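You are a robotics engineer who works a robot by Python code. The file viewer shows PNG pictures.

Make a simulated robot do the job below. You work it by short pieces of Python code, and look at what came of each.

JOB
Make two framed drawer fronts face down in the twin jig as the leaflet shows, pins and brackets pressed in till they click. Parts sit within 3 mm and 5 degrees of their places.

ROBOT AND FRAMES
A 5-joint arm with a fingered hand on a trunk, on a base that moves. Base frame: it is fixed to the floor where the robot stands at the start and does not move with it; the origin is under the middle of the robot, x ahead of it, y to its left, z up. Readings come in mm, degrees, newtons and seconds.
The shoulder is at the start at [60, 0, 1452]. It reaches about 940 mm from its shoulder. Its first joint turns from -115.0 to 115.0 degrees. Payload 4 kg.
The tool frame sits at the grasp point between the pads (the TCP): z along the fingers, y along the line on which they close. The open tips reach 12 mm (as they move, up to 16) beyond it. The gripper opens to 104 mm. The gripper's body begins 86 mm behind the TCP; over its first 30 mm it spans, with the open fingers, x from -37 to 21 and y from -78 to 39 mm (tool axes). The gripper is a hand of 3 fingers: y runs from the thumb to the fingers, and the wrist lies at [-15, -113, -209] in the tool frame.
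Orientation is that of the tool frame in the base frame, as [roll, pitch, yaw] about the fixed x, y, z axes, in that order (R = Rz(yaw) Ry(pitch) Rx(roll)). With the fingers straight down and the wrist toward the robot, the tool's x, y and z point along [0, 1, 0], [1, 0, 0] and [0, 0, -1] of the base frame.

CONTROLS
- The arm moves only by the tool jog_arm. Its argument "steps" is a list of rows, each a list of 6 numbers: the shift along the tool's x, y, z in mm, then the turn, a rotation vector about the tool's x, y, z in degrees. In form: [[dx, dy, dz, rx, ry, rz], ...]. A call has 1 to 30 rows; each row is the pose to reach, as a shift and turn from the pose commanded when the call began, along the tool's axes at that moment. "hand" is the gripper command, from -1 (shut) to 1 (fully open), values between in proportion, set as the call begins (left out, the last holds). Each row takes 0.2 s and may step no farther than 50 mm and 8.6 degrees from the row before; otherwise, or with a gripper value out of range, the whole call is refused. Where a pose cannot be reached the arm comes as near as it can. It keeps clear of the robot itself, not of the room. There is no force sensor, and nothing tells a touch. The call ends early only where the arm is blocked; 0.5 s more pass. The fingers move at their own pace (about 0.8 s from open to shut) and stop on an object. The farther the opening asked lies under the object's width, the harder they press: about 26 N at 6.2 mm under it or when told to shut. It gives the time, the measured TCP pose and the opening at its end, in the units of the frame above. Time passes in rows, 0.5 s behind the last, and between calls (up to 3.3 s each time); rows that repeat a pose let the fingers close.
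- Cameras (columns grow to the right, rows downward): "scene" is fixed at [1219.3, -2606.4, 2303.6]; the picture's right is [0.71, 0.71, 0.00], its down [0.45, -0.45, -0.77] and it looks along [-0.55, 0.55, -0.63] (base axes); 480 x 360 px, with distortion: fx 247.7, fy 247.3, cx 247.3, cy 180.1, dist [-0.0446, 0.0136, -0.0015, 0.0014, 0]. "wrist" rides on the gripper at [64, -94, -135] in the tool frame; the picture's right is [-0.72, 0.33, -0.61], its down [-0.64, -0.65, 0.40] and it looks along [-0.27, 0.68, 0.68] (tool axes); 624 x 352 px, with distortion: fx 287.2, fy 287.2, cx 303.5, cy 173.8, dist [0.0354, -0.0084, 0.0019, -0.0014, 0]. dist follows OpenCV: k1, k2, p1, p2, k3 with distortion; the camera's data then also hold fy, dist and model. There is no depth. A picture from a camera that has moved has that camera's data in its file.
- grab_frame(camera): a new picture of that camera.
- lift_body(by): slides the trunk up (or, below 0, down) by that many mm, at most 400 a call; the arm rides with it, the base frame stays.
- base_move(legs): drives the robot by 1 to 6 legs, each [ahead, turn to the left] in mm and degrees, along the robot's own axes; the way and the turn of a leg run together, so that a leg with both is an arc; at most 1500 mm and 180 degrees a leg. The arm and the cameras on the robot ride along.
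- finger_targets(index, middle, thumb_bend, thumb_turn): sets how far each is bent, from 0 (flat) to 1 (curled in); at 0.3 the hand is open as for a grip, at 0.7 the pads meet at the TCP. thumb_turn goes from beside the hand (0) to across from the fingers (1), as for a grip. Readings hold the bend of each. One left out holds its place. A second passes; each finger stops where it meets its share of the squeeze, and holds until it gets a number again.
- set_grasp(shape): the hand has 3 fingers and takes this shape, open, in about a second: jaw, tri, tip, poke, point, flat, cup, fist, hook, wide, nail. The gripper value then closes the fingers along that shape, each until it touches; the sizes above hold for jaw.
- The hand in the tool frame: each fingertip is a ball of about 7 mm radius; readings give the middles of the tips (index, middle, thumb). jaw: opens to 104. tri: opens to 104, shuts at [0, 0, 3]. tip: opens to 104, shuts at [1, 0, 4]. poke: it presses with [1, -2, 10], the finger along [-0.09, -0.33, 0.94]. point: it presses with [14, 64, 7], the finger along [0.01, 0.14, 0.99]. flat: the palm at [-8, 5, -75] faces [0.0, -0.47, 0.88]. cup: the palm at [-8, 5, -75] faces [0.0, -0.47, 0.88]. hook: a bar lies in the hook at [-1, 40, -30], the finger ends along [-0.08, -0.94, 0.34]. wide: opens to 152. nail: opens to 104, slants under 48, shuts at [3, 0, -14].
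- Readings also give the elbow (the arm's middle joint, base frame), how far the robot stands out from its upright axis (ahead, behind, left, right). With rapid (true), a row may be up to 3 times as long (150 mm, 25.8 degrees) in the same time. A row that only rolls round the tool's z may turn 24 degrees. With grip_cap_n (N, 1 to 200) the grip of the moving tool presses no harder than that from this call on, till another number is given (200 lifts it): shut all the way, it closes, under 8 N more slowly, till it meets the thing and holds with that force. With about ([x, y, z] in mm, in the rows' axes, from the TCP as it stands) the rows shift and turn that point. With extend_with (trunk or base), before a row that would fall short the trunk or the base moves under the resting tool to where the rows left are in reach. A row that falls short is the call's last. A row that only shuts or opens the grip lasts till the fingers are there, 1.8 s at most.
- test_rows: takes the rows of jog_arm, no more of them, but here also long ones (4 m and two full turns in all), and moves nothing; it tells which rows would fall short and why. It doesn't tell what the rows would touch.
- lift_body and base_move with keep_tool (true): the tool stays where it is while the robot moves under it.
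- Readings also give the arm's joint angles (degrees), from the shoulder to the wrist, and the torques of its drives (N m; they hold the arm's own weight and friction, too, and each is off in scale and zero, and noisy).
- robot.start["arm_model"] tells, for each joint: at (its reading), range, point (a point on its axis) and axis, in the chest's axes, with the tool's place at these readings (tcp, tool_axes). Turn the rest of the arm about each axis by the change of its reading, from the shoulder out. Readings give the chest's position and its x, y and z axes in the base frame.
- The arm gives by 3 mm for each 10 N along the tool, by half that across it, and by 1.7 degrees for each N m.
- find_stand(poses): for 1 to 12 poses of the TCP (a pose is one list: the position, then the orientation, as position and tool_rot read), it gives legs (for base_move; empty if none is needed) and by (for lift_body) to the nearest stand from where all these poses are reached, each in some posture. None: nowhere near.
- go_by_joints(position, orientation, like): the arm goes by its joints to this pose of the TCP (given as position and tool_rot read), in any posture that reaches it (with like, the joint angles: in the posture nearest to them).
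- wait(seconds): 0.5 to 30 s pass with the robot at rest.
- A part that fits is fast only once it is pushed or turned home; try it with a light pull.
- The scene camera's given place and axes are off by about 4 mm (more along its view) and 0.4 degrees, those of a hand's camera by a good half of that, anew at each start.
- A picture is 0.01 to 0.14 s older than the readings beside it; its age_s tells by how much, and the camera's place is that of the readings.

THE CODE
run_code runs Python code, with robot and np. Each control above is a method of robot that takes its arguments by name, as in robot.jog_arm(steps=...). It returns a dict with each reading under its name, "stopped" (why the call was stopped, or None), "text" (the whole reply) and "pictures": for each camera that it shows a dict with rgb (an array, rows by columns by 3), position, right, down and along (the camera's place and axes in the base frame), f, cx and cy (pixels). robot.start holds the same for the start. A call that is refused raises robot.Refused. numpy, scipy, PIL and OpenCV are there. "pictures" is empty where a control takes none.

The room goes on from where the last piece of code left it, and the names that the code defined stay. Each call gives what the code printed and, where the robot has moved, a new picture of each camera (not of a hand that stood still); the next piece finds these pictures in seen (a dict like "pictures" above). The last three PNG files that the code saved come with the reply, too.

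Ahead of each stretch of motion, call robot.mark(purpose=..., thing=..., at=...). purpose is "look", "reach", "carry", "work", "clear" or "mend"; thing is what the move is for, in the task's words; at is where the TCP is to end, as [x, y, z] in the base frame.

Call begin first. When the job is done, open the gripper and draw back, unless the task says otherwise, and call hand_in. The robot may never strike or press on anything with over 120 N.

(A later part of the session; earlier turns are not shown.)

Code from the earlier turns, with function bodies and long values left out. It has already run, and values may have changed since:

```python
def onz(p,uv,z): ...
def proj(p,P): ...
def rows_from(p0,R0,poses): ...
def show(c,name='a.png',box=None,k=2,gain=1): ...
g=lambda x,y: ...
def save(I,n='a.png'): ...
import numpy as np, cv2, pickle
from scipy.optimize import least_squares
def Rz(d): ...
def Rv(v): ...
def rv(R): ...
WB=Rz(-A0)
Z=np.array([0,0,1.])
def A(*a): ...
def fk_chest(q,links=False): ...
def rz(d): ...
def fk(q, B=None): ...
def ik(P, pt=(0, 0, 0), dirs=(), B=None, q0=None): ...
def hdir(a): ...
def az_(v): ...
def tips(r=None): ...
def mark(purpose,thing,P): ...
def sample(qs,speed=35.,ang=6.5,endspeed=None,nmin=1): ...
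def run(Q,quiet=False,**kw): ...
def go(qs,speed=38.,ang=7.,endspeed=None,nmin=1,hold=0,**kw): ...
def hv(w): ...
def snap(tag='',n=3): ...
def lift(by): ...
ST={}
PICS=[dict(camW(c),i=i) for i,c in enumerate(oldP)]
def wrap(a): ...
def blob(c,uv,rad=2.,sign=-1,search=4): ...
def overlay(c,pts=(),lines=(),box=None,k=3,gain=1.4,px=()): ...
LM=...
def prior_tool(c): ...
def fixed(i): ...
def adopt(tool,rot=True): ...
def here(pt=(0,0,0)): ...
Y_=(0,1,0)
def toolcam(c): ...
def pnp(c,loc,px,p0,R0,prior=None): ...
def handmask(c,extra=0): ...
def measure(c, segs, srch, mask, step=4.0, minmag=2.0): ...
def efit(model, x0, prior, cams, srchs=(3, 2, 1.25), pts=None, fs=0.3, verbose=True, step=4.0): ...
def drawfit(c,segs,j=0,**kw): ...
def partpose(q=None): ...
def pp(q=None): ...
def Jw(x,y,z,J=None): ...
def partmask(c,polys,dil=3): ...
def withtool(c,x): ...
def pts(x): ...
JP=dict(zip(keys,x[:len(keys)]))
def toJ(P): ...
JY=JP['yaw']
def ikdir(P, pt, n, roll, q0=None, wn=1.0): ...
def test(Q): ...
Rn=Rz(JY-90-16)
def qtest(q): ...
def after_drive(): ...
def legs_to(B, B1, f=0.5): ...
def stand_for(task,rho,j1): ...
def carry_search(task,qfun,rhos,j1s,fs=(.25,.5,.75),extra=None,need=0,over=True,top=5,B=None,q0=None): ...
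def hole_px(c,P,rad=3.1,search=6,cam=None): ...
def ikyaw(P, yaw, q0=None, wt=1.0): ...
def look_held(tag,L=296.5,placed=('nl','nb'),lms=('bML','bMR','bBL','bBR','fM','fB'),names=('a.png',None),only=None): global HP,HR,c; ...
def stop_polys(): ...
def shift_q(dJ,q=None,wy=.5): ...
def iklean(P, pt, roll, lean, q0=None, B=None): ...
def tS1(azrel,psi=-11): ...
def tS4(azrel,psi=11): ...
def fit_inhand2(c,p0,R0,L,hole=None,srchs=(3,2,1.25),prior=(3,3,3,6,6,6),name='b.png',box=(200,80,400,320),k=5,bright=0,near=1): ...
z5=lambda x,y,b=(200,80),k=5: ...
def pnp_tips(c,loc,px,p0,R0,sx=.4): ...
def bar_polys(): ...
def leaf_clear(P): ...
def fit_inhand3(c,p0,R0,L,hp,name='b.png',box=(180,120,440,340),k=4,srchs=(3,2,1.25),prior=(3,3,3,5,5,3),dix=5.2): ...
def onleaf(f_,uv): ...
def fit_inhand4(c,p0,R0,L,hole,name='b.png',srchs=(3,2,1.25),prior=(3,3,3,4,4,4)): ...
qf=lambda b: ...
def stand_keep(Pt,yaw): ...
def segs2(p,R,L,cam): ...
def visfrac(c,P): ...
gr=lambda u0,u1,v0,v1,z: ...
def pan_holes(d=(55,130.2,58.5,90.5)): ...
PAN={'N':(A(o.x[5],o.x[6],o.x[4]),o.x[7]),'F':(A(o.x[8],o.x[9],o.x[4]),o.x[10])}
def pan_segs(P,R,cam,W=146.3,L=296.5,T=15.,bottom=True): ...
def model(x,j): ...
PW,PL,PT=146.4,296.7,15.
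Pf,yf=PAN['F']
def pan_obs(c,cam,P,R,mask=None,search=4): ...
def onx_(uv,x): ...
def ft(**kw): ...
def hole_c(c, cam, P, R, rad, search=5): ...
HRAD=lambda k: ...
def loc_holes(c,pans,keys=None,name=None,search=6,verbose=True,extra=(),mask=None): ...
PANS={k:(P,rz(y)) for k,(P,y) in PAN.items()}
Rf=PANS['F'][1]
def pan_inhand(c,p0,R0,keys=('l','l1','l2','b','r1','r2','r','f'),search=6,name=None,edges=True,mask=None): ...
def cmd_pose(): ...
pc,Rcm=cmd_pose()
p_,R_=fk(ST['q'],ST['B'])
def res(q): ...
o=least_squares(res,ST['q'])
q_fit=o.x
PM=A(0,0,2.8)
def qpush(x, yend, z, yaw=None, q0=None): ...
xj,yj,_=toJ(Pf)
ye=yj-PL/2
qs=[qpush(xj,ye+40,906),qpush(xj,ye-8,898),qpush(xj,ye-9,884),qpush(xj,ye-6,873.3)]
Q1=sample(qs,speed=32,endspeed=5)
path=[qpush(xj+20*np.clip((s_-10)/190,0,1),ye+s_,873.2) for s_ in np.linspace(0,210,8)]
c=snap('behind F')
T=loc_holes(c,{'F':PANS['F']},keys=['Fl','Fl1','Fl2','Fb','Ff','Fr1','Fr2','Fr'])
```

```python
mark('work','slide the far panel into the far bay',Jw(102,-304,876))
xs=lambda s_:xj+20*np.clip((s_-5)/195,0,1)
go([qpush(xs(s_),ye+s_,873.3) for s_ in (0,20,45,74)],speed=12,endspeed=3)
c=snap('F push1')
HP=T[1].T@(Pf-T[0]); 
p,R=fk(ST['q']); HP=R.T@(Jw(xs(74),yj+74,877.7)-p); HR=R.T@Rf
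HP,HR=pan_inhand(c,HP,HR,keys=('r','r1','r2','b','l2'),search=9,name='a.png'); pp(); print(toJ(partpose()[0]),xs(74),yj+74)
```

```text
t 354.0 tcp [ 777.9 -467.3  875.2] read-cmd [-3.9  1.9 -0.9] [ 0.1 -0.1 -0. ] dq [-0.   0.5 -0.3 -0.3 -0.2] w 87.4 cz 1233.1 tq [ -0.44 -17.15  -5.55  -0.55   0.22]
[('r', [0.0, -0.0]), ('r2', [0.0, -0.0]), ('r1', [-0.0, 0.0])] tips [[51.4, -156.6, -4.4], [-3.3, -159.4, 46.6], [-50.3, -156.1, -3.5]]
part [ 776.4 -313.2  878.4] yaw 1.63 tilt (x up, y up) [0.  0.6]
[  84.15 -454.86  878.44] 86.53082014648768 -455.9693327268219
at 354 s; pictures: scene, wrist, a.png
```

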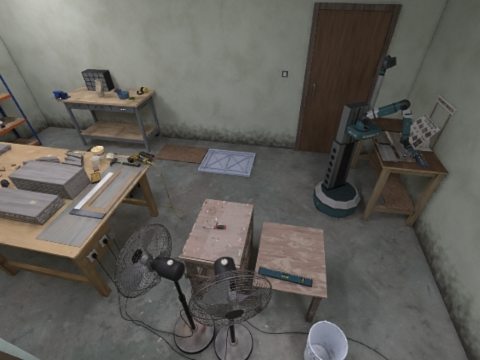

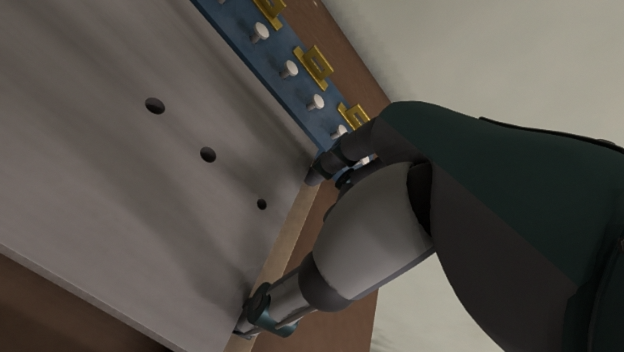

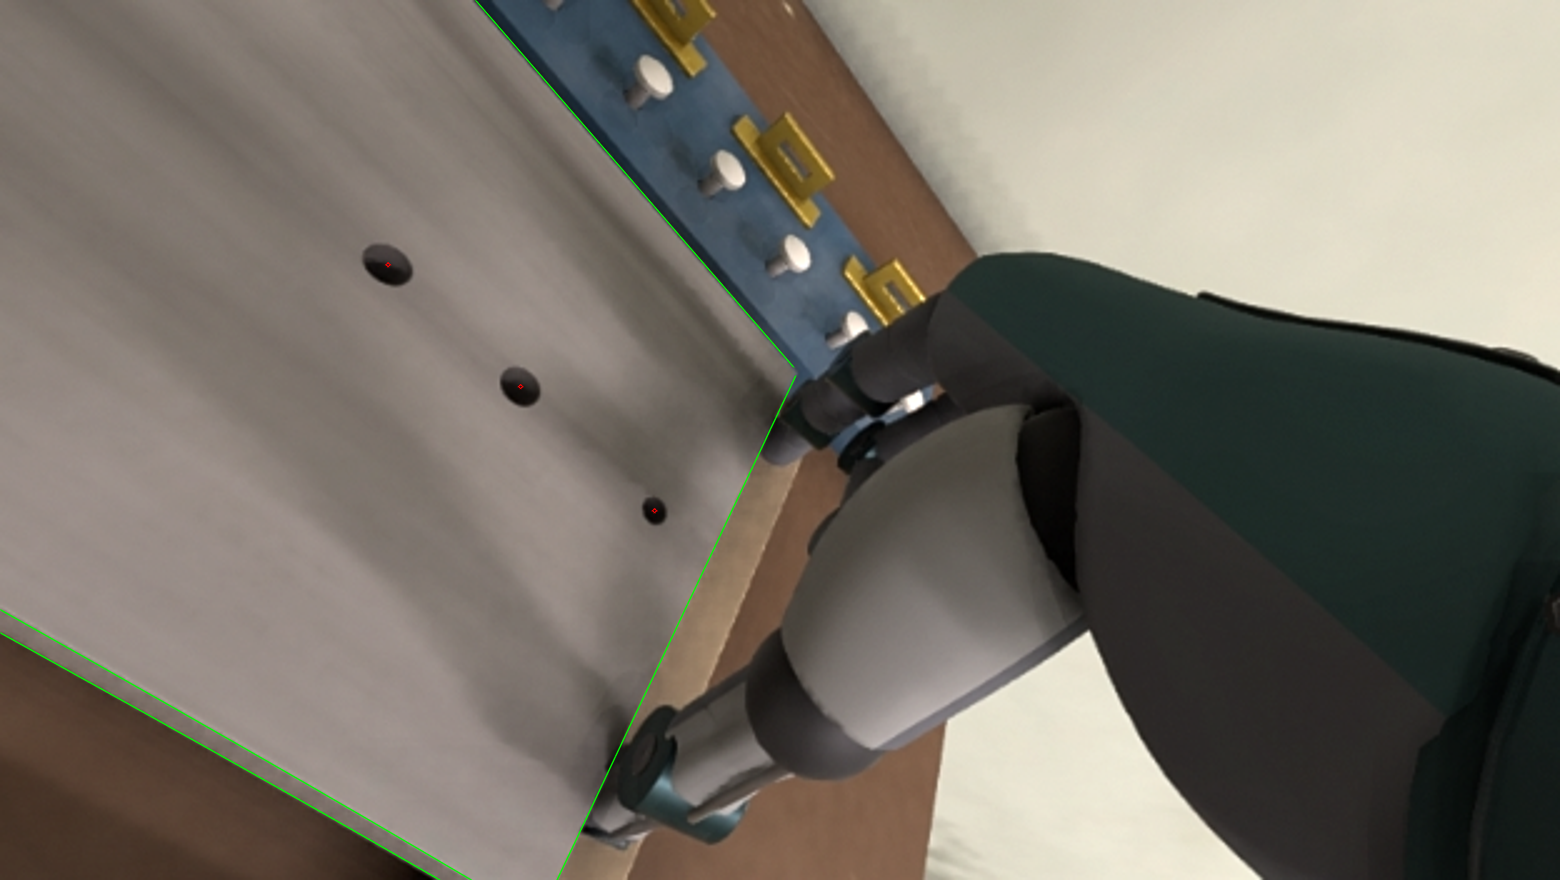

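```python
YW=JY-.45
go([qpush(x,y,873.,YW) for x,y in ((90,-575),(95,-530),(98.3,-480),(98.6,-440),(98.6,-400))],speed=15,endspeed=4)
c=snap('F push2')
def pan_fit(c,p0,R0,keys=('r','r1','r2','b','l2','l1','l','f'),search=9,name='a.png',mask=None,ekeep=None):
    tc=dict(toolcam(c)); m=handmask(c,2) if mask is None else mask; tc['mask']=m; O=[]
    for k,h,a in pan_obs(c,tc,p0,R0,m):
        if k not in keys: continue
        uv=hole_c(c,tc,p0+R0@h,R0,HRAD(k),search)
        if uv is not None: O.append((k,h,uv))
    Hh=np.array([o[1] for o in O]); uvs=np.array([o[2] for o in O])
    p1,R1,r=pnp(tc,Hh,uvs,p0,R0,prior=[30,30,30,10,10,10])
    model=lambda x,j:(tc,pan_segs(p1+x[:3],R1@Rv(x[3:]),tc['position'],PW,PL,PT,bottom=False))
    pts=lambda x:(proj(tc,Hh@(R1@Rv(x[3:])).T+p1+x[:3])-uvs).ravel()*3
    x=efit(model,np.zeros(6),[5,5,5,3,3,3],[tc],(3,1.5,1),pts,step=5); p,R=p1+x[:3],R1@Rv(x[3:])
    print([(o[0],r_.round(1).tolist()) for o,r_ in zip(O,pts(x).reshape(-1,2)/3)],'tips',[(R.T@(t-p)).round(1).tolist() for t in tips(c['r'])[[0,2]]])
    if name: save(drawfit(*model(x,0),0,k=2.5),name)
    return p,R
def pan_show():
    P,R=partpose(); print('panel J',toJ(P).round(2),'yaw J',wrap(az_(R[:,0])-JY).round(2),'tilt',np.degrees(np.arcsin(R[2,:2])).round(2),'corners(top)',[toJ(P+R@A(a*PW/2,b*PL/2,0)).round(1).tolist() for a,b in((1,1),(-1,1),(-1,-1),(1,-1))])
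p,R=fk(ST['q']); HP=R.T@(Jw(98.2,-400+149.5,876)-p); HR=R.T@Rz(JY)
HP,HR=pan_fit(c,HP,HR); pan_show()
```

```text
t 357.8 tcp [ 785.5 -264.6  875.4] read-cmd [-4.3  0.9 -0.4] [-0.2  0.2 -0. ] dq [ 0.   0.4 -0.3  0.1 -0.1] w 85.3 cz 1233.1 tq [ -1.04 -17.96  -6.26  -0.43   0.19]
efit n 108 med 0.07 x [-0.02 -0.12 -0.19 -0.08  0.1  -0.06] sd [0.04 0.08 0.17 0.08 0.11 0.05]
[('b', [0.0, 0.1]), ('r', [0.1, 0.1]), ('r2', [-0.1, -0.0]), ('r1', [-0.0, -0.0])] tips [[52.7, -154.1, -3.2], [-49.0, -155.4, -2.5]]
panel J [  98.42 -251.93  875.74] yaw J -0.79 tilt [-0.08  0.06] corners(top) [[173.7, -104.6, 875.8], [27.3, -102.6, 876.0], [23.2, -399.3, 875.7], [169.6, -401.3, 875.5]]
at 358 s; pictures: scene, wrist, a.png
```

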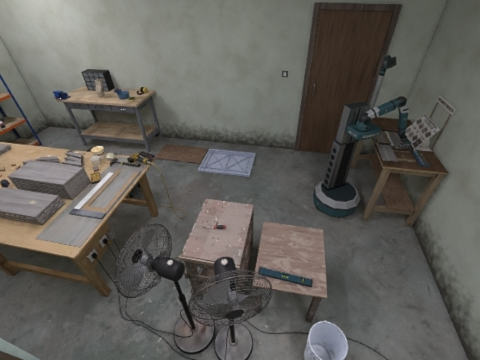

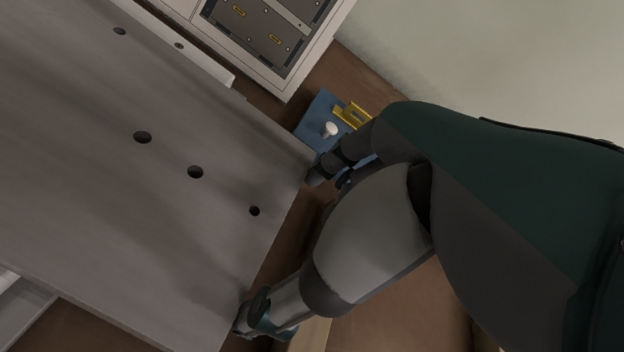

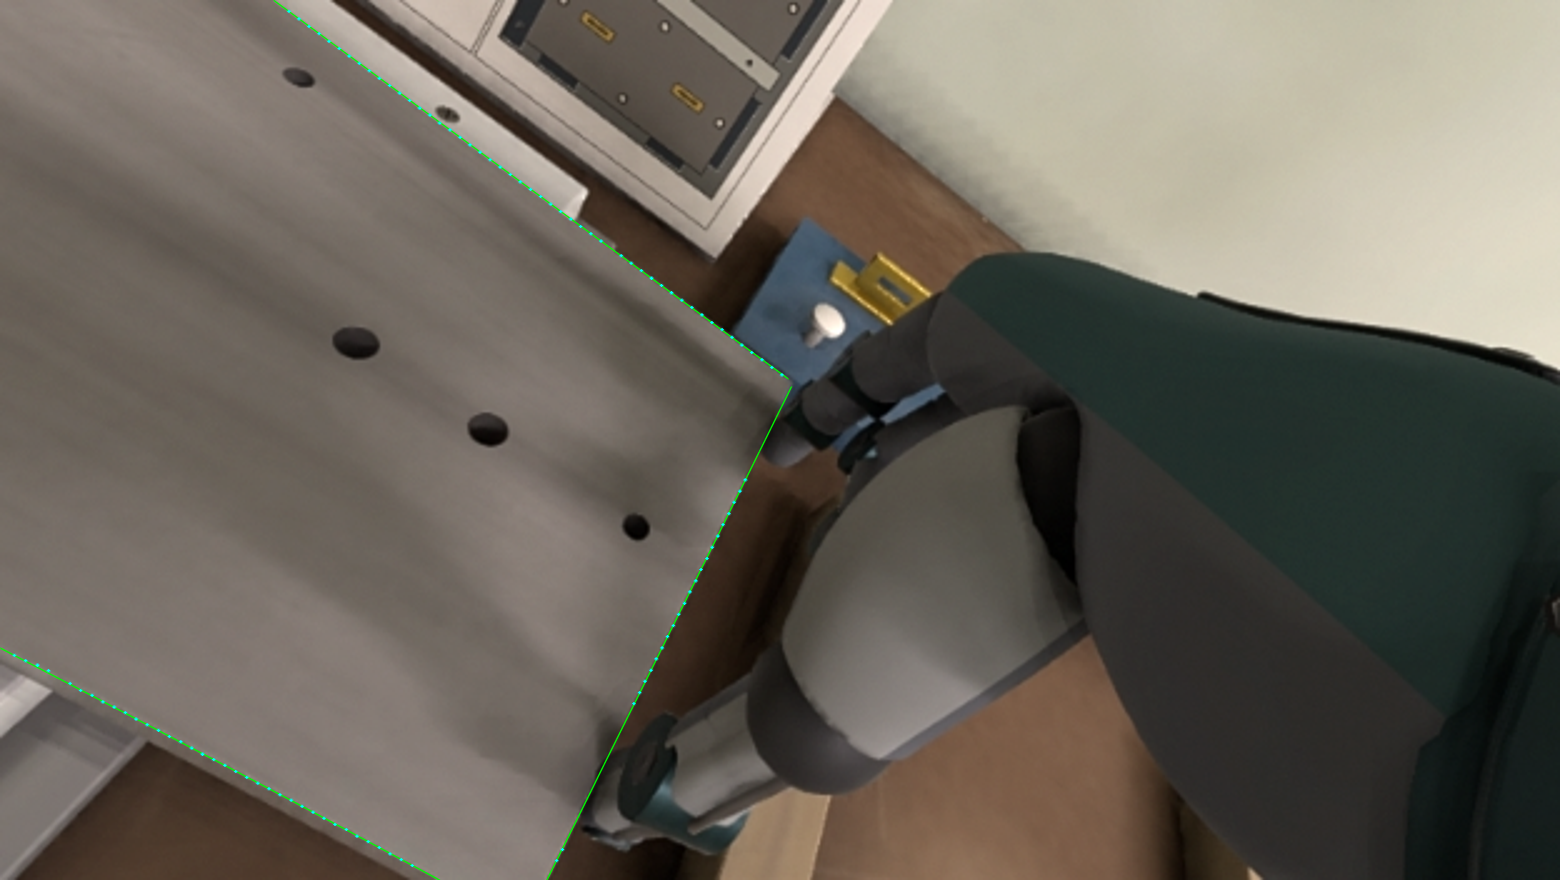

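```python
def pan_solid(p,R): return np.array([p+R@A(a*PW/2,b*PL/2,z) for a,b in((1,1),(-1,1),(-1,-1),(1,-1)) for z in (0,-PT)])
def jig_top_segs():
    z=861.1; e=.3; J=JP; ub,wb,bl=J['ub'],J['wb'],J['bl']
    return [(Jw(ub+wb-e,-bl+3,z),Jw(ub+wb-e,-3,z),1),(Jw(ub+2,-bl+e,z),Jw(ub+wb-2,-bl+e,z),1),(Jw(2,-bl+e,z),Jw(wb-2,-bl+e,z),1)]
def loc_push(c,lms=('bBR',),segs=None,name='a.png',zc=None,extra_mask=None):
    c0={**c,'tool':prior_tool(c)}; tc=toolcam(c); cam0=dict(withtool(c0,np.zeros(6))); cam0['mask']=handmask(c,2)|partmask(tc,[pan_solid(HP,HR)],2)
    O=[]
    for k in lms:
        a=proj(cam0,LM[k])[0]
        if not(10<a[0]<614 and 10<a[1]<342): continue
        uv=blob(c,a,rad=287*3/np.linalg.norm(LM[k]-cam0['position']),search=5)
        if uv is not None: O.append((k,uv))
    segs=jig_top_segs() if segs is None else segs
    model=lambda x,j:(withtool(c0,x),segs)
    def pts(x):
        cam=withtool(c0,x); r=[(proj(cam,LM[k])[0]-uv)*2 for k,uv in O]
        if zc is not None:
            p,R=c0['tool'][0]+x[:3],Rv(x[3:])@c0['tool'][1]; r.append([((p+R@(HP+HR@A(*a,0)))[2]-z)*1.5 for a,z in zc])
        return np.concatenate(r) if r else np.zeros(0)
    x=efit(model,np.zeros(6),[2,2,2,.3,.3,.3],[cam0],(5,2.5,1.25),pts,step=3); print(O,pts(x))
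    c['tool']=(c0['tool'][0]+x[:3],Rv(x[3:])@c0['tool'][1]); adopt(c['tool'])
    if name: save(drawfit(*model(x,0),0,k=2.5),name)
loc_push(c,zc=[((0,-100),876.3),((0,50),876.3)]); pan_show(); print([toJ(here(t)).round(1) for t in tips()[[0,2]]])
```

```text
efit n 46 med 0.09 x [ 2.42  1.24 -0.05 -0.04 -0.15 -0.24] sd [0.91 0.27 0.4  0.13 0.23 0.15]
[('bBR', array([178.53,  45.34]))] [-0.28  3.86  0.23 -0.07]
dp [ 3.  -0.7 -1.1] dR [-0.21 -0.06 -0.3 ]
panel J [  97.65 -249.57  876.32] yaw J -1.13 tilt [-0.02 -0.08] corners(top) [[173.8, -102.7, 876.1], [27.4, -99.8, 876.2], [21.5, -396.4, 876.5], [167.9, -399.3, 876.5]]
[array([ 147.3, -404.7,  873.3]), array([  45.6, -404. ,  874. ])]
at 358 s; pictures: a.png
```

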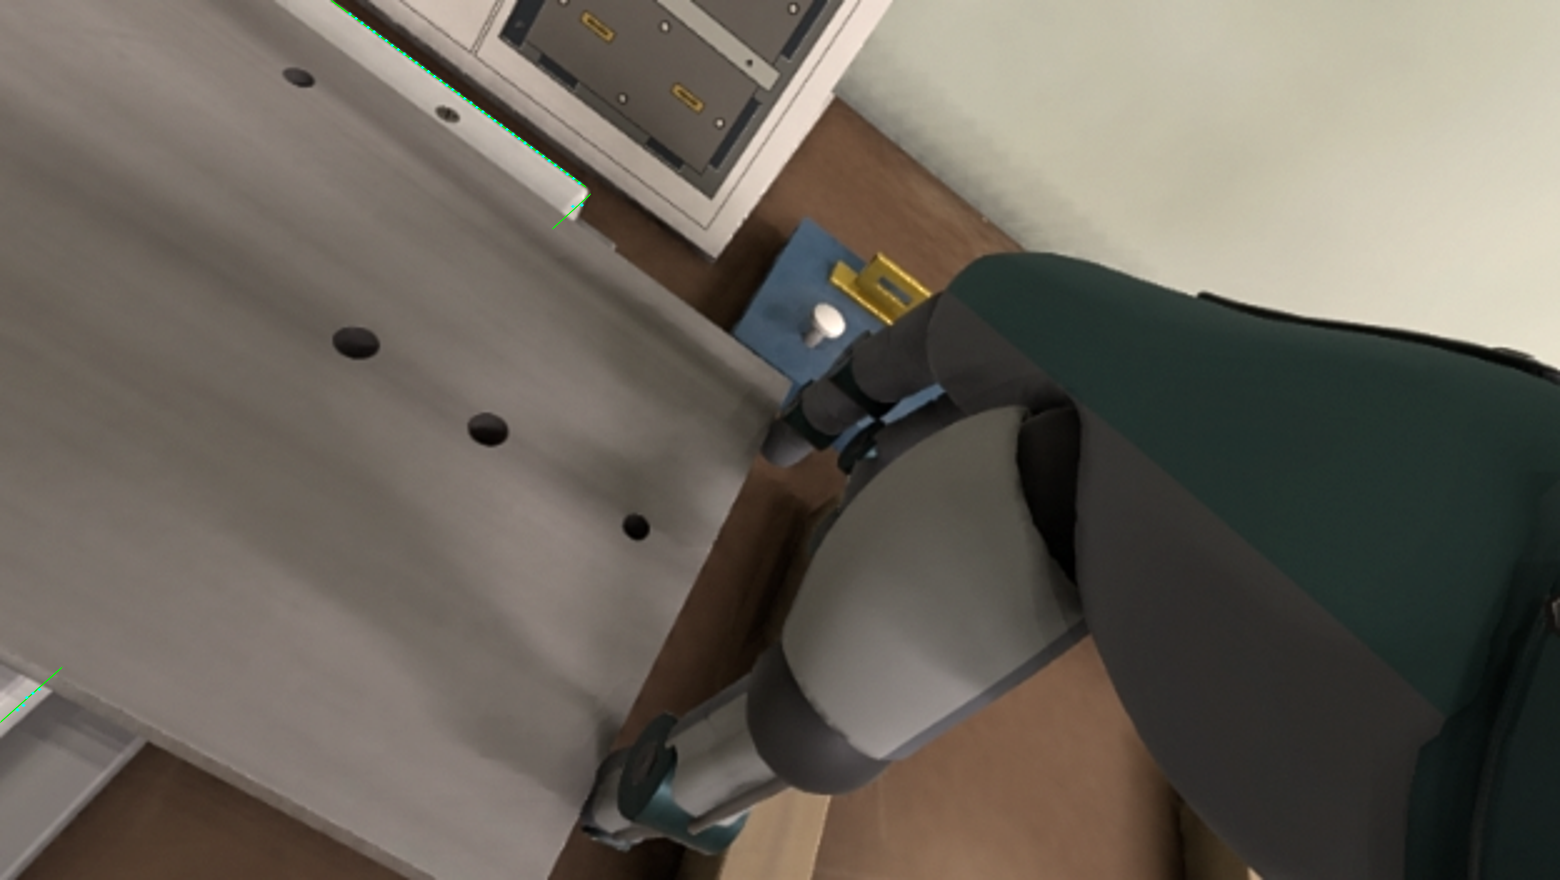

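```python
tags={p['tag']:p['i'] for p in PICS}
for t in ['S4 over bay','S4 pushed2','L2 low','L4 low','S1 low','S3 above']:
    cc=PICS[tags[t]]
    if 'tool' not in cc: continue
    f_=dict(fixed(cc)); f_['mask']=handmask(cc,2)
    M=measure(f_,[(Jw(204.6,-310,861.1),Jw(204.6,-3,861.1),1)],4,f_['mask'])
    if M:
        Pp=np.array([toJ(onz(f_,m[2],861.1)) for m in M]); print(t,len(M),np.median(Pp[:,0]).round(2),np.polyfit(Pp[:,1],Pp[:,0],1).round(4),[ (k,(blob(cc,proj(f_,LM[k])[0],rad=287*3/np.linalg.norm(LM[k]-f_['position']))-proj(f_,LM[k])[0]).round(1)) for k in ('bBR',) if 10<proj(f_,LM[k])[0][0]<600 and 10<proj(f_,LM[k])[0][1]<340])
print(toJ(LM['bBR']),toJ(LM['bBL']),toJ(LM['bMR']))
save(overlay(fixed(c),pts=[LM['bBR']],box=(130,0,270,110),k=9,gain=1.3),'a.png')
```

```text
S4 over bay 77 202.56 [  0.   202.97] [('bBR', array([ 0. , -0.1]))]
S4 pushed2 63 202.24 [ -0.   202.21] [('bBR', array([ 0. , -0.1]))]
Traceback (most recent call last):
  File "code232", line 8, in <module>
    Pp=np.array([toJ(onz(f_,m[2],861.1)) for m in M]); print(t,len(M),np.median(Pp[:,0]).round(2),np.polyfit(Pp[:,1],Pp[:,0],1).round(4),[ (k,(blob(cc,proj(f_,LM[k])[0],rad=287*3/np.linalg.norm(LM[k]-f_['position']))-proj(f_,LM[k])[0]).round(1)) for k in ('bBR',) if 10<proj(f_,LM[k])[0][0]<600 and 10<proj(f_,LM[k])[0][1]<340])
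                                                                                                                                               ~~~~~~~~~~~~~~~~~~~~~~~~~~~~~~~~~~~~~~~~~~~~~~~~~~~~~~~~~~~~~~~~~~~~~~~~~^~~~~~~~~~~~~~~~~~
TypeError: unsupported operand type(s) for -: 'NoneType' and 'float'
at 358 s; pictures: none, as the robot has not moved
```

```python
def jig_top_segs():
    z=861.1; e=.3; J=JP; ub,wb,bl=J['ub'],J['wb'],J['bl']
    return [(Jw(202.4,-bl+3,z),Jw(202.4,-3,z),1),(Jw(2,-bl+e,z),Jw(wb-2,-bl+e,z),1)]
loc_push(c,zc=[((0,-100),876.3),((0,50),876.3)],name=None); pan_show(); print([toJ(here(t)).round(1) for t in tips()[[0,2]]])
```

```text
efit n 39 med 0.02 x [ 1.25 -0.25 -0.19  0.01 -0.04 -0.02] sd [0.86 0.53 0.39 0.14 0.26 0.22]
[('bBR', array([178.53,  45.34]))] [ 0.09 -0.11  0.09 -0.03]
dp [ 1.8 -2.2 -1.3] dR [-0.16  0.06 -0.07]
panel J [  95.85 -251.03  876.3 ] yaw J -0.91 tilt [-0.14 -0.03] corners(top) [[171.4, -103.9, 876.0], [25.0, -101.5, 876.4], [20.3, -398.2, 876.6], [166.7, -400.5, 876.2]]
[array([ 146.1, -406. ,  873.1]), array([  44.4, -405.6,  874. ])]
at 358 s; pictures: none, as the robot has not moved
```

```python
m0=toJ(here(PM)); y0=az_(fk(ST['q'])[1][:,1]); print(m0,y0-JY)
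def qp(x,y,z,dyaw): return ikdir(Jw(x,y,z),PM,y0+dyaw,0)
go([qp(m0[0]+dx,m0[1]+dy,z,dw) for dx,dy,z,dw in ((2.6,20,873.2,0),(5.2,40,873,0),(8,59,872.5,.45),(10.8,78,872,.9))],speed=9,endspeed=4)
c=snap('F push3'); p,R=fk(ST['q']); HP=R.T@(Jw(102.8,-173,873)-p); HR=R.T@Rz(JY)@Rv([-1,0,0])
HP,HR=pan_fit(c,HP,HR); loc_push(c,name=None,segs=jig_top_segs()[:1]); pan_show()
```

```text
[  95.7  -406.1   873.83] -0.5686169209824785
t 360.3 tcp [ 793.7 -185.5  872.7] read-cmd [-2.6  1.2 -2. ] [ 0.2 -0.1  0. ] dq [-0.   0.4 -0.2 -0.1  0.1] w 83.8 cz 1233.1 tq [ -0.58 -19.05  -6.77  -0.66   0.21]
efit n 112 med 0.08 x [-0.02  0.07  0.2  -0.04 -0.11  0.03] sd [0.05 0.09 0.18 0.08 0.12 0.05]
[('b', [-0.0, 0.0]), ('r', [0.0, -0.1]), ('r2', [0.1, 0.1]), ('r1', [-0.0, -0.1])] tips [[52.9, -154.6, -5.0], [-48.8, -155.6, -4.6]]
efit n 83 med 0.04 x [ 0.68  0.01  0.82  0.01 -0.03 -0.01] sd [1.56 2.   1.33 0.2  0.29 0.23]
[] []
dp [ 0.5 -1.1 -0.9] dR [ 0.04 -0.1  -0.12]
panel J [ 102.47 -171.48  874.38] yaw J 0.11 tilt [ 0.03 -0.92] corners(top) [[175.4, -23.0, 872.0], [29.0, -23.3, 872.0], [29.5, -319.9, 876.7], [175.9, -319.7, 876.8]]
at 360 s; pictures: scene, wrist, a.png
```

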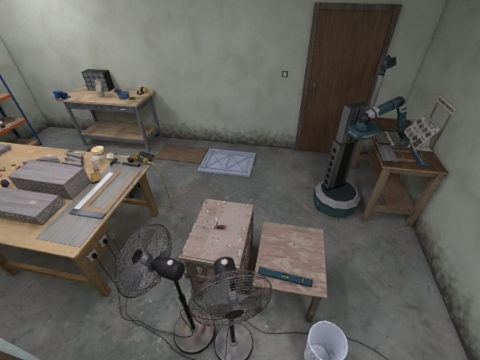

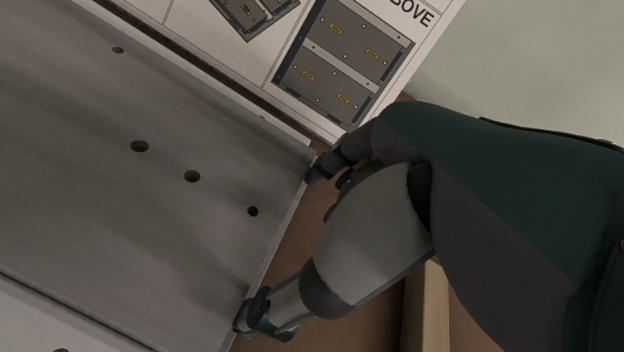

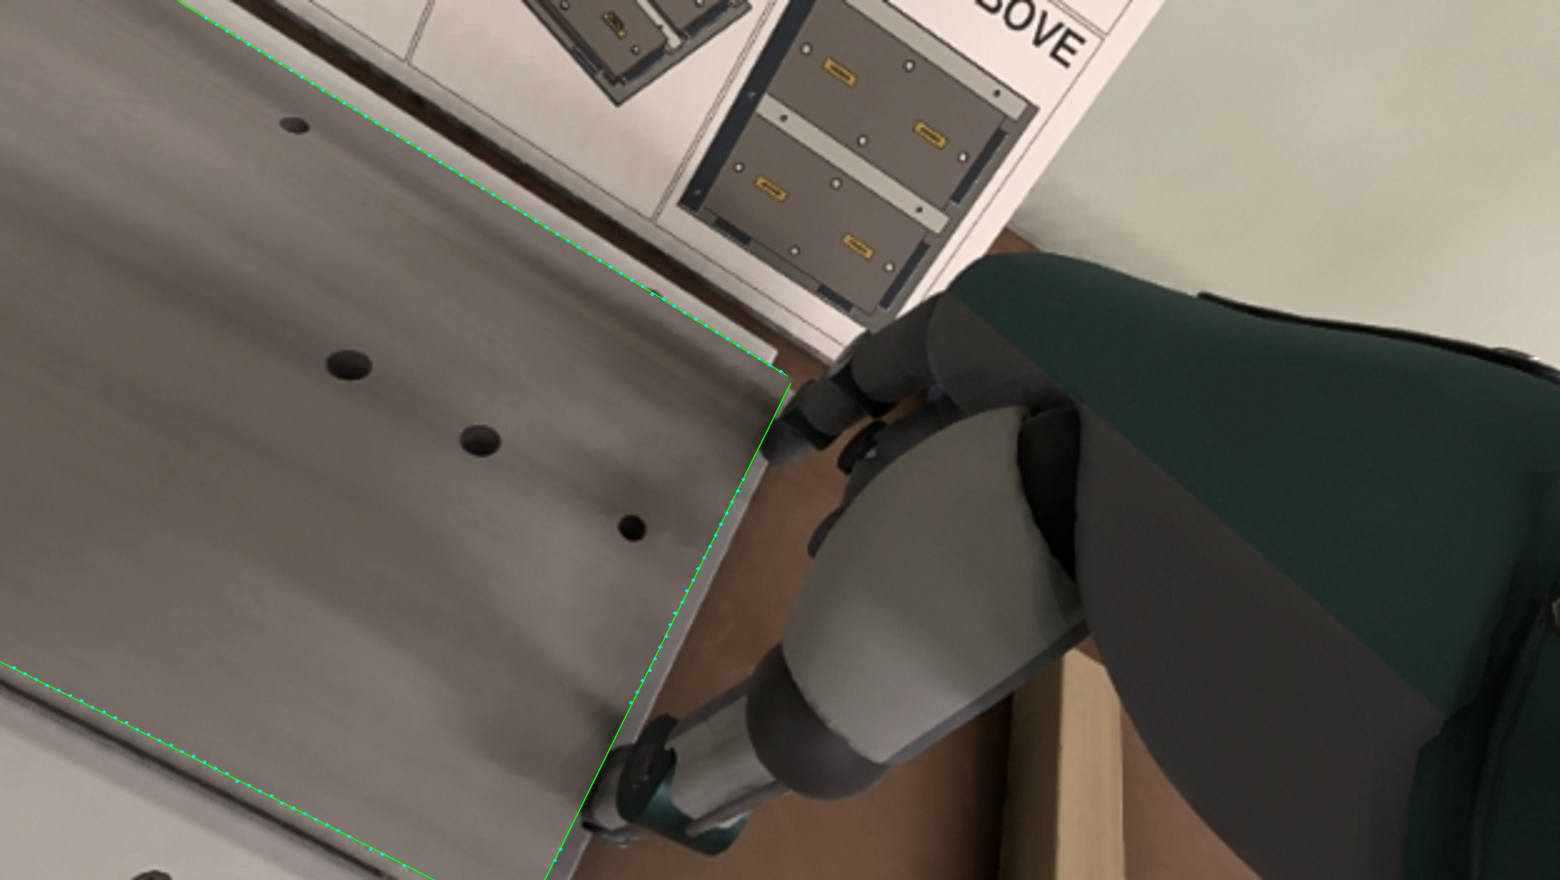

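```python
m0=toJ(here(PM)); y0=az_(fk(ST['q'])[1][:,1]); print(m0)
Q=[qp(m0[0]-.3,m0[1]+dy,z,0) for dy,z in ((3,871.9),(8,871.7),(13,871.5),(17,871.4),(20,871.3),(22,871.3),(23.3,871.3),(24.2,871.3))]
run(Q)
c=snap('F push4'); p,R=fk(ST['q']); HP=R.T@(Jw(102.6,-148.4,871.5)-p); HR=R.T@Rz(JY)
HP,HR=pan_fit(c,HP,HR); pan_show()
```

```text
[ 105.3  -326.94  872.35]
t 362.4 tcp [ 793.9 -161.2  872.2] read-cmd [-0.4  0.3 -1.8] [-0.1 -0.1  0.3] dq [-0.   0.4 -0.2 -0.4 -0.2] w 82.2 cz 1233.1 tq [ -1.17 -18.27  -6.09  -0.39   0.12]
efit n 107 med 0.06 x [-0.07 -0.25 -0.25 -0.25 -0.04 -0.11] sd [0.05 0.08 0.17 0.08 0.12 0.05]
[('b', [0.0, 0.0]), ('r', [0.2, 0.2]), ('r2', [-0.2, 0.0]), ('r1', [-0.2, -0.0])] tips [[47.3, -153.4, -2.6], [-41.0, -155.1, -2.0]]
panel J [ 101.63 -147.75  872.24] yaw J -0.11 tilt [-0.31  0.09] corners(top) [[175.1, 0.5, 872.1], [28.7, 0.7, 872.9], [28.2, -296.0, 872.4], [174.6, -296.2, 871.6]]
at 362 s; pictures: scene, wrist, a.png
```

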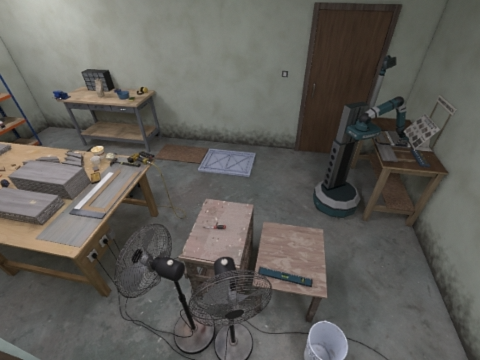

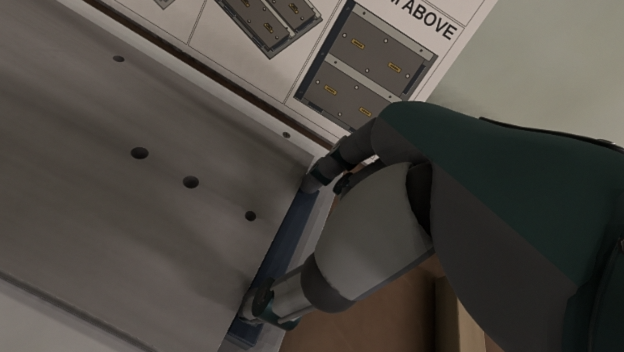

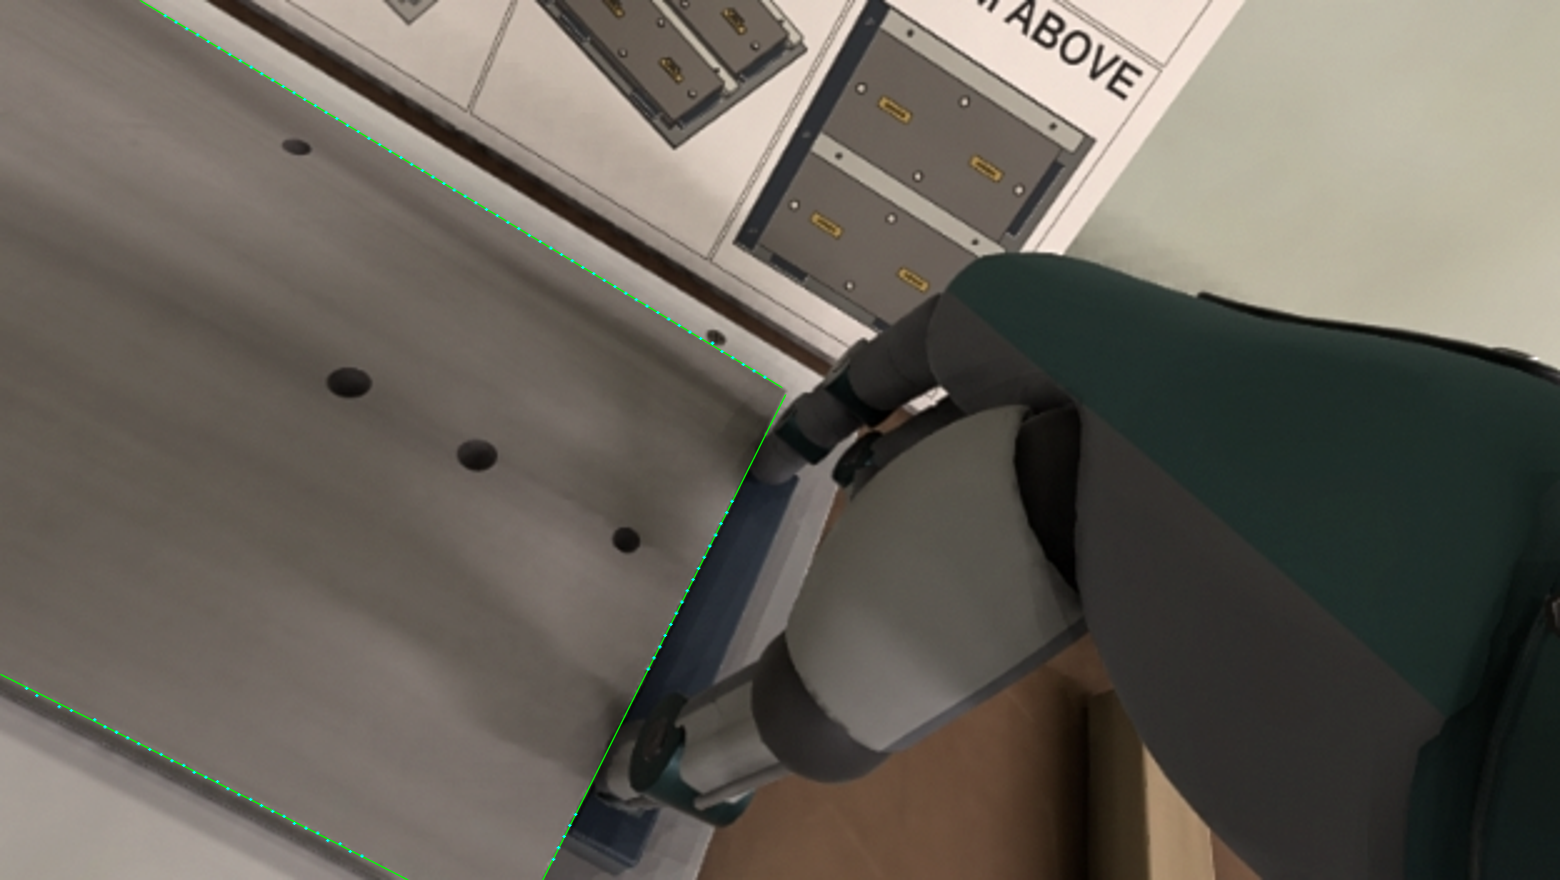

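```python
loc_push(c,name=None,segs=jig_top_segs()[:1]+[(Jw(50,-310.6,861.2),Jw(155,-310.6,861.2),-1)]); pan_show()
cc=PICS[[p['i'] for p in PICS if p['tag']=='F push3'][0]]; f_=fixed(cc)
for uv in (g(1063,652),g(1058,878),g(1120,712),g(1124,878)): print('bearer top',toJ(onz(f_,uv,862)).round(1))
for uv in (g(1015,690),g(1003,870)): print('bearer foot',toJ(onz(f_,uv,842)).round(1))
Pn,yn=PAN['N']; xn,yn0,_=toJ(Pn); print(xn,yn0)
# steered path of the panel's centre: s, yaw, slip angle
def steer(knots,x,y,ds=1.):
    S=np.arange(0,knots[-1][0]+.1,ds); yaw=np.interp(S,[k[0] for k in knots],[k[1] for k in knots]); slip=np.interp(S,[k[0] for k in knots],[k[2] for k in knots])
    hd=np.radians(-yaw+slip); X=x+np.r_[0,np.cumsum(np.sin(hd[1:]))*ds]; Y=y+np.r_[0,np.cumsum(np.cos(hd[1:]))*ds]; return S,X,Y,yaw
S,X,Y,YAW=steer([(0,0,6),(80,-9,7),(100,-9,5),(110,-8.6,0),(190,-3,1.5),(250,.3,4),(283,.9,3)],xn,yn0)
for i in range(0,len(S),20):
    cn=[(A(X[i],Y[i],0)+rz(YAW[i])@A(a*PW/2,b*PL/2,0))[:2].round(1).tolist() for a,b in((1,1),(-1,1),(1,-1))]; print(S[i],round(X[i],1),round(Y[i],1),YAW[i].round(1),cn)
B2=ST['B']+A(0,0,0,90)
def qN(x,y,yaw,z,B=None,off=7.,q0=None):
    Pq=Jw(*(A(x,y,0)+rz(yaw)@A(0,-PL/2-off,0))[:2],z); d=[(Y_,hdir(JY+yaw),1.)]
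    return ik(Pq,PM,d,B=B,q0=q0)
for i in list(range(0,len(S),40))+[-1]:
    q=qN(X[i],Y[i],YAW[i],873,B2); print(q.round(),'lean',np.degrees(np.arcsin(fk(q,B2)[1][2,0])).round(1))
q=qN(-73.4,-148.4,0,871.3,B2); print(q.round(),np.degrees(np.arcsin(fk(q,B2)[1][2,0])).round(1))
```

```text
efit n 113 med 0.04 x [ 2.15  1.92 -0.97 -0.18  0.03 -0.15] sd [1.43 0.24 1.19 0.14 0.29 0.15]
[('bBR', array([285.  , 136.46]))] [ 5.57 -1.23]
dp [ 3.2  0.3 -2.5] dR [-0.18 -0.29 -0.09]
panel J [ 104.21 -146.37  870.02] yaw J -0.08 tilt [-0.12 -0.13] corners(top) [[177.6, 1.9, 869.5], [31.2, 2.1, 869.8], [30.8, -294.6, 870.5], [177.2, -294.8, 870.2]]
bearer top [ 152.9 -434.9  862. ]
bearer top [  89.1 -435.9  862. ]
bearer top [ 144.5 -456.3  862. ]
bearer top [  98.3 -456.1  862. ]
bearer foot [ 145.9 -434.2  842. ]
bearer foot [  92.8 -435.2  842. ]
-111.01320412344711 -529.5358932102829
0.0 -111.0 -529.5 0.0 [[-37.8, -381.2], [-184.2, -381.2], [-37.8, -677.9]]
20.0 -108.5 -509.7 -2.2 [[-29.5, -364.3], [-175.8, -358.6], [-41.1, -660.8]]
40.0 -105.1 -490.0 -4.5 [[-20.4, -347.8], [-166.4, -336.4], [-43.7, -643.6]]
60.0 -100.8 -470.5 -6.8 [[-10.7, -331.7], [-156.1, -314.5], [-45.5, -626.4]]
80.0 -95.7 -451.1 -9.0 [[-0.2, -316.0], [-144.8, -293.1], [-46.6, -609.1]]
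100.0 -90.5 -431.8 -9.0 [[5.0, -296.7], [-139.6, -273.8], [-41.4, -589.8]]
120.0 -87.2 -412.1 -7.9 [[5.7, -275.2], [-139.3, -255.1], [-35.0, -569.1]]
140.0 -84.5 -392.3 -6.5 [[5.0, -253.2], [-140.5, -236.6], [-28.6, -548.0]]
160.0 -82.3 -372.4 -5.1 [[3.8, -231.1], [-142.0, -218.1], [-22.5, -526.7]]
180.0 -80.3 -352.5 -3.7 [[2.3, -209.2], [-143.8, -199.7], [-16.9, -505.3]]
200.0 -78.8 -332.6 -2.4 [[0.7, -187.5], [-145.5, -181.2], [-12.0, -483.9]]
220.0 -77.3 -312.6 -1.4 [[-0.6, -166.0], [-147.0, -162.6], [-7.6, -462.6]]
240.0 -75.9 -292.7 -0.2 [[-2.0, -144.6], [-148.4, -144.0], [-3.3, -441.3]]
260.0 -74.6 -272.7 0.5 [[-2.7, -123.7], [-149.1, -125.0], [-0.2, -420.4]]
280.0 -73.7 -252.7 0.8 [[-2.7, -103.3], [-149.1, -105.5], [1.7, -400.0]]
[-34.  67. 134. -62. -30.] lean -19.3
[-39.  66. 136. -61. -19.] lean -11.5
[-44.  67. 138. -62.  -7.] lean -3.9
[-50.  66. 137. -60.  -0.] lean -0.1
[-56.  66. 136. -59.   4.] lean 2.6
[-62.  66. 134. -57.   8.] lean 5.1
[-68.  65. 132. -55.  13.] lean 7.8
[-73.  66. 130. -54.  18.] lean 11.1
[-74.  66. 130. -54.  18.] lean 11.4
[-86.  68. 125. -56.  36.] 23.4
at 362 s; pictures: none, as the robot has not moved
```

```python
PANS['F']=(Jw(102.6,-148.4,870.9),Rz(JY))
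Rt=PANS['F'][1]@HR.T; c['tool']=(PANS['F'][0]-Rt@HP,Rt); adopt(c['tool'])
S,X,Y,YAW=steer([(0,0,7),(80,-9,8.5),(100,-9,6),(110,-8.6,1),(190,-3,4.5),(250,.3,6),(284,.9,3)],xn,yn0)
for i in list(range(0,len(S),20))+[-1]:
    cn=[(A(X[i],Y[i],0)+rz(YAW[i])@A(a*PW/2,b*PL/2,0))[:2].round(1).tolist() for a,b in((1,1),(-1,1),(1,-1))]; print(S[i],round(X[i],1),round(Y[i],1),YAW[i].round(1),cn)
for i in (0,80,200):
    B2=ST['B']+A(0,0,0,110); q=qN(X[i],Y[i],YAW[i],873,B2); p,R=fk_chest(q); p=p+Z*110
    p0,R0=fk_chest(ST['q']); row=np.r_[R0.T@(p-p0),rv(R0.T@R)]
    print(q.round(),robot.test_rows(steps=[row.round(2).tolist()])['text'].split('\n')[0][:420])
```

```text
dp [ 1.8 -1.7 -2. ] dR [-0.04 -0.41 -0.01]
0.0 -111.0 -529.5 0.0 [[-37.8, -381.2], [-184.2, -381.2], [-37.8, -677.9]]
20.0 -108.1 -509.8 -2.2 [[-29.1, -364.4], [-175.4, -358.6], [-40.8, -660.9]]
40.0 -104.3 -490.1 -4.5 [[-19.7, -348.0], [-165.6, -336.5], [-42.9, -643.8]]
60.0 -99.6 -470.7 -6.8 [[-9.4, -332.0], [-154.8, -314.8], [-44.3, -626.6]]
80.0 -94.0 -451.5 -9.0 [[1.5, -316.4], [-143.1, -293.5], [-44.9, -609.5]]
100.0 -88.4 -432.3 -9.0 [[7.1, -297.2], [-137.5, -274.3], [-39.3, -590.3]]
120.0 -84.7 -412.6 -7.9 [[8.2, -275.8], [-136.8, -255.6], [-32.6, -569.6]]
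140.0 -81.5 -392.9 -6.5 [[8.0, -253.8], [-137.5, -237.2], [-25.6, -548.6]]
160.0 -78.6 -373.1 -5.1 [[7.5, -231.9], [-138.3, -218.8], [-18.8, -527.4]]
180.0 -75.8 -353.3 -3.7 [[6.9, -210.0], [-139.2, -200.5], [-12.3, -506.1]]
200.0 -73.2 -333.5 -2.4 [[6.3, -188.4], [-140.0, -182.1], [-6.4, -484.8]]
220.0 -70.8 -313.6 -1.4 [[5.9, -167.0], [-140.5, -163.6], [-1.1, -463.7]]
240.0 -68.6 -293.7 -0.2 [[5.3, -145.7], [-141.1, -145.1], [4.0, -442.4]]
260.0 -66.7 -273.8 0.5 [[5.3, -124.9], [-141.1, -126.1], [7.8, -421.6]]
280.0 -65.4 -253.9 0.8 [[5.6, -104.5], [-140.8, -106.6], [9.9, -401.1]]
284.0 -65.3 -249.9 0.9 [[5.6, -100.4], [-140.8, -102.7], [10.2, -397.1]]
[-34.  71. 131. -63. -30.] would fall short: row 1 (row 1: the arm can't take that pose from this posture; short by 351.0 mm and 29.0 degrees; another posture of the arm reaches the last pose; with extend_with the robot looks for a place from which the rows are in reach)
[-44.  70. 135. -62.  -7.] would fall short: row 1 (row 1: the arm can't take that pose from this posture; short by 280.0 mm and 18.0 degrees; the last pose is in reach with the trunk moved by 50.0 mm; with extend_with the robot looks for a place from which the rows are in reach)
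[-62.  69. 131. -57.   8.] would fall short: row 1 (row 1: the arm would meet the robot's body; short by 30.0 mm and 2.0 degrees; the last pose is in reach with the trunk moved by 150.0 mm; with extend_with the robot looks for a place from which the rows are in reach)
at 362 s; pictures: scene, wrist
```

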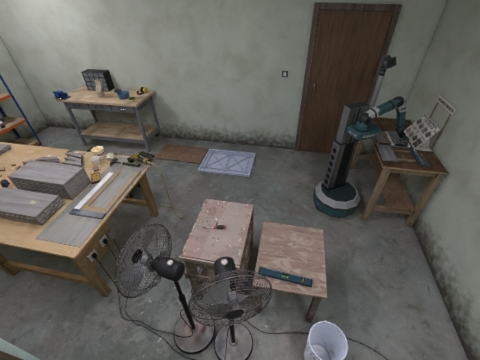

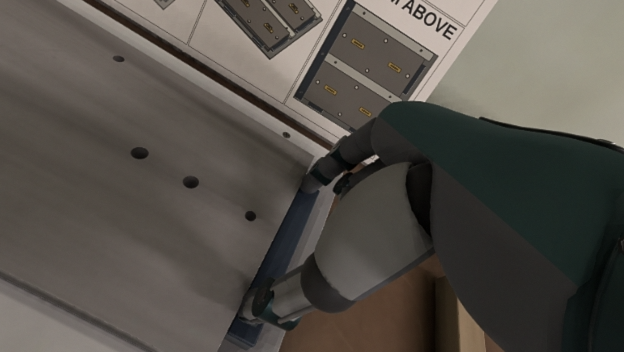

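```python
for dz in (60,110,160,210):
    B2=ST['B']+A(0,0,0,dz); qs=[qN(X[i],Y[i],YAW[i],873,B2) for i in (284,240,200,160,120,80,40,0)]
    qe=qN(-73.4,-148.4,0,871.3,B2)
    path=[ST['q']+(qe-ST['q'])*t for t in np.linspace(0,1,7)[1:]]
    for a,b in zip([qe]+qs,qs): path+=[(a+b)/2,b]
    r=robot.test_rows(steps=rows_from(*fk_chest(ST['q']),[fk_chest(q) for q in path])); print(dz,qs[4].round(),r['text'].split('\n')[0][:300])
```

```text
60 [-50.  60. 141. -58.  -0.] would fall short: row 11, 12, 13, 14, 15, 16, 17, 18, 19, 20, 21, 22 (row 11: the arm would meet the robot's body; short by 17.0 mm and 1.0 degrees; another posture of the arm reaches the last pose; with extend_with the robot looks for a place from which the rows are in reach)
110 [-50.  70. 134. -61.  -0.] every row is in reach
160 [-50.  79. 127. -63.  -0.] every row is in reach
210 [-50.  87. 118. -63.  -0.] every row is in reach
at 362 s; pictures: scene, wrist
```

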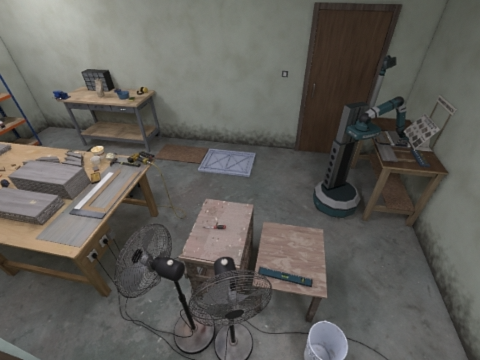

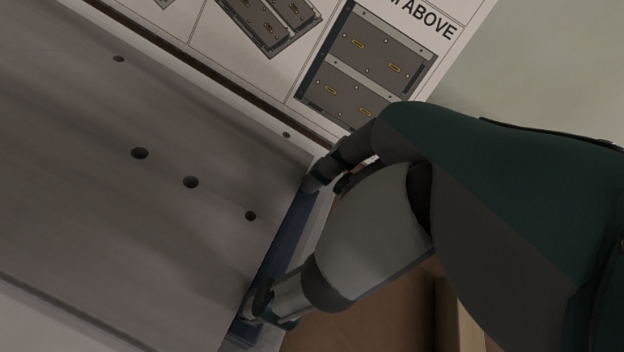

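```python
mark('clear','far panel',here()+A(0,-10,145))
run([shift_q([0,-4,.5]),shift_q([0,-10,4])],hand=hv(90))
lift(140); c=snap('far panel seated'); show(c,'b.png',k=2.5,gain=1.3)
qs=[qN(xn+25,yn0+130,0,950),qN(xn,yn0+10,0,912),qN(xn,yn0-10,0,892),qN(xn,yn0-9,0,874)]
mark('reach','right end of the near panel',fk(qs[-1])[0])
Q1=sample(qs,speed=40,endspeed=5); print([toJ(fk(q)[0]).round().tolist() for q in Q1]); r=test(Q1)
assert 'every row' in r['text']
run(Q1,hand=hv(86)); print(tips().tolist())
c=snap('behind N'); T=loc_holes(c,{'N':PANS['N']},keys=['Nl','Nl1','Nl2','Nb','Nf','Nr1','Nr2','Nr']); 
Rn=PANS['N'][1]; print('tips in panel',[(Rn.T@(T[0]+T[1]@t-Pn)).round(1) for t in tips()]); show(c,'a.png',k=2.5,gain=1.3)
```

```text
t 363.3 tcp [ 794.1 -171.2  876. ] read-cmd [-1.6  0.8 -0.9] [ 0.3  0.3 -0.1] dq [ 0.   0.4 -0.2 -0.5  0.2] w 95.2 cz 1233.1 tq [  0.28 -19.65  -6.81  -0.39   0.04]
t 365.6 tcp [ 794.  -171.2 1016.3] read-cmd [-1.7  0.8 -0.6] [ 0.3  0.3 -0.1] dq [ 0.   0.5 -0.2 -0.6  0.2] w 94.7 cz 1372.8 tq [  0.   -18.71  -6.81  -0.44   0.06]
[[93.0, -323.0, 1009.0], [72.0, -339.0, 998.0], [44.0, -362.0, 985.0], [16.0, -387.0, 974.0], [-12.0, -413.0, 965.0], [-38.0, -442.0, 960.0], [-61.0, -473.0, 956.0], [-79.0, -508.0, 954.0], [-86.0, -546.0, 953.0], [-87.0, -585.0, 949.0], [-93.0, -622.0, 939.0], [-102.0, -652.0, 927.0], [-110.0, -672.0, 916.0], [-112.0, -686.0, 906.0], [-111.0, -694.0, 896.0], [-111.0, -694.0, 888.0], [-111.0, -694.0, 881.0], [-111.0, -693.0, 877.0]]
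would fall short: row 8, 9, 10, 11, 12, 13, 14, 15, 16, 17, 18 (row 8: the arm would meet the robot's body; short by 14.0 mm and 1.0 degrees; another posture of the arm reaches the last pose; with extend_with the robot looks for a place from which the rows are in reach)
fingertips at the last pose, as now bent (base frame): [[837.0, -106.0, 871.0], [787.0, -130.0, 923.0], [751.0, -165.0, 874.0]]
Traceback (most recent call last):
  File "code239", line 7, in <module>
    assert 'every row' in r['text']
           ^^^^^^^^^^^^^^^^^^^^^^^^
AssertionError
at 366 s; pictures: scene, wrist, b.png
```

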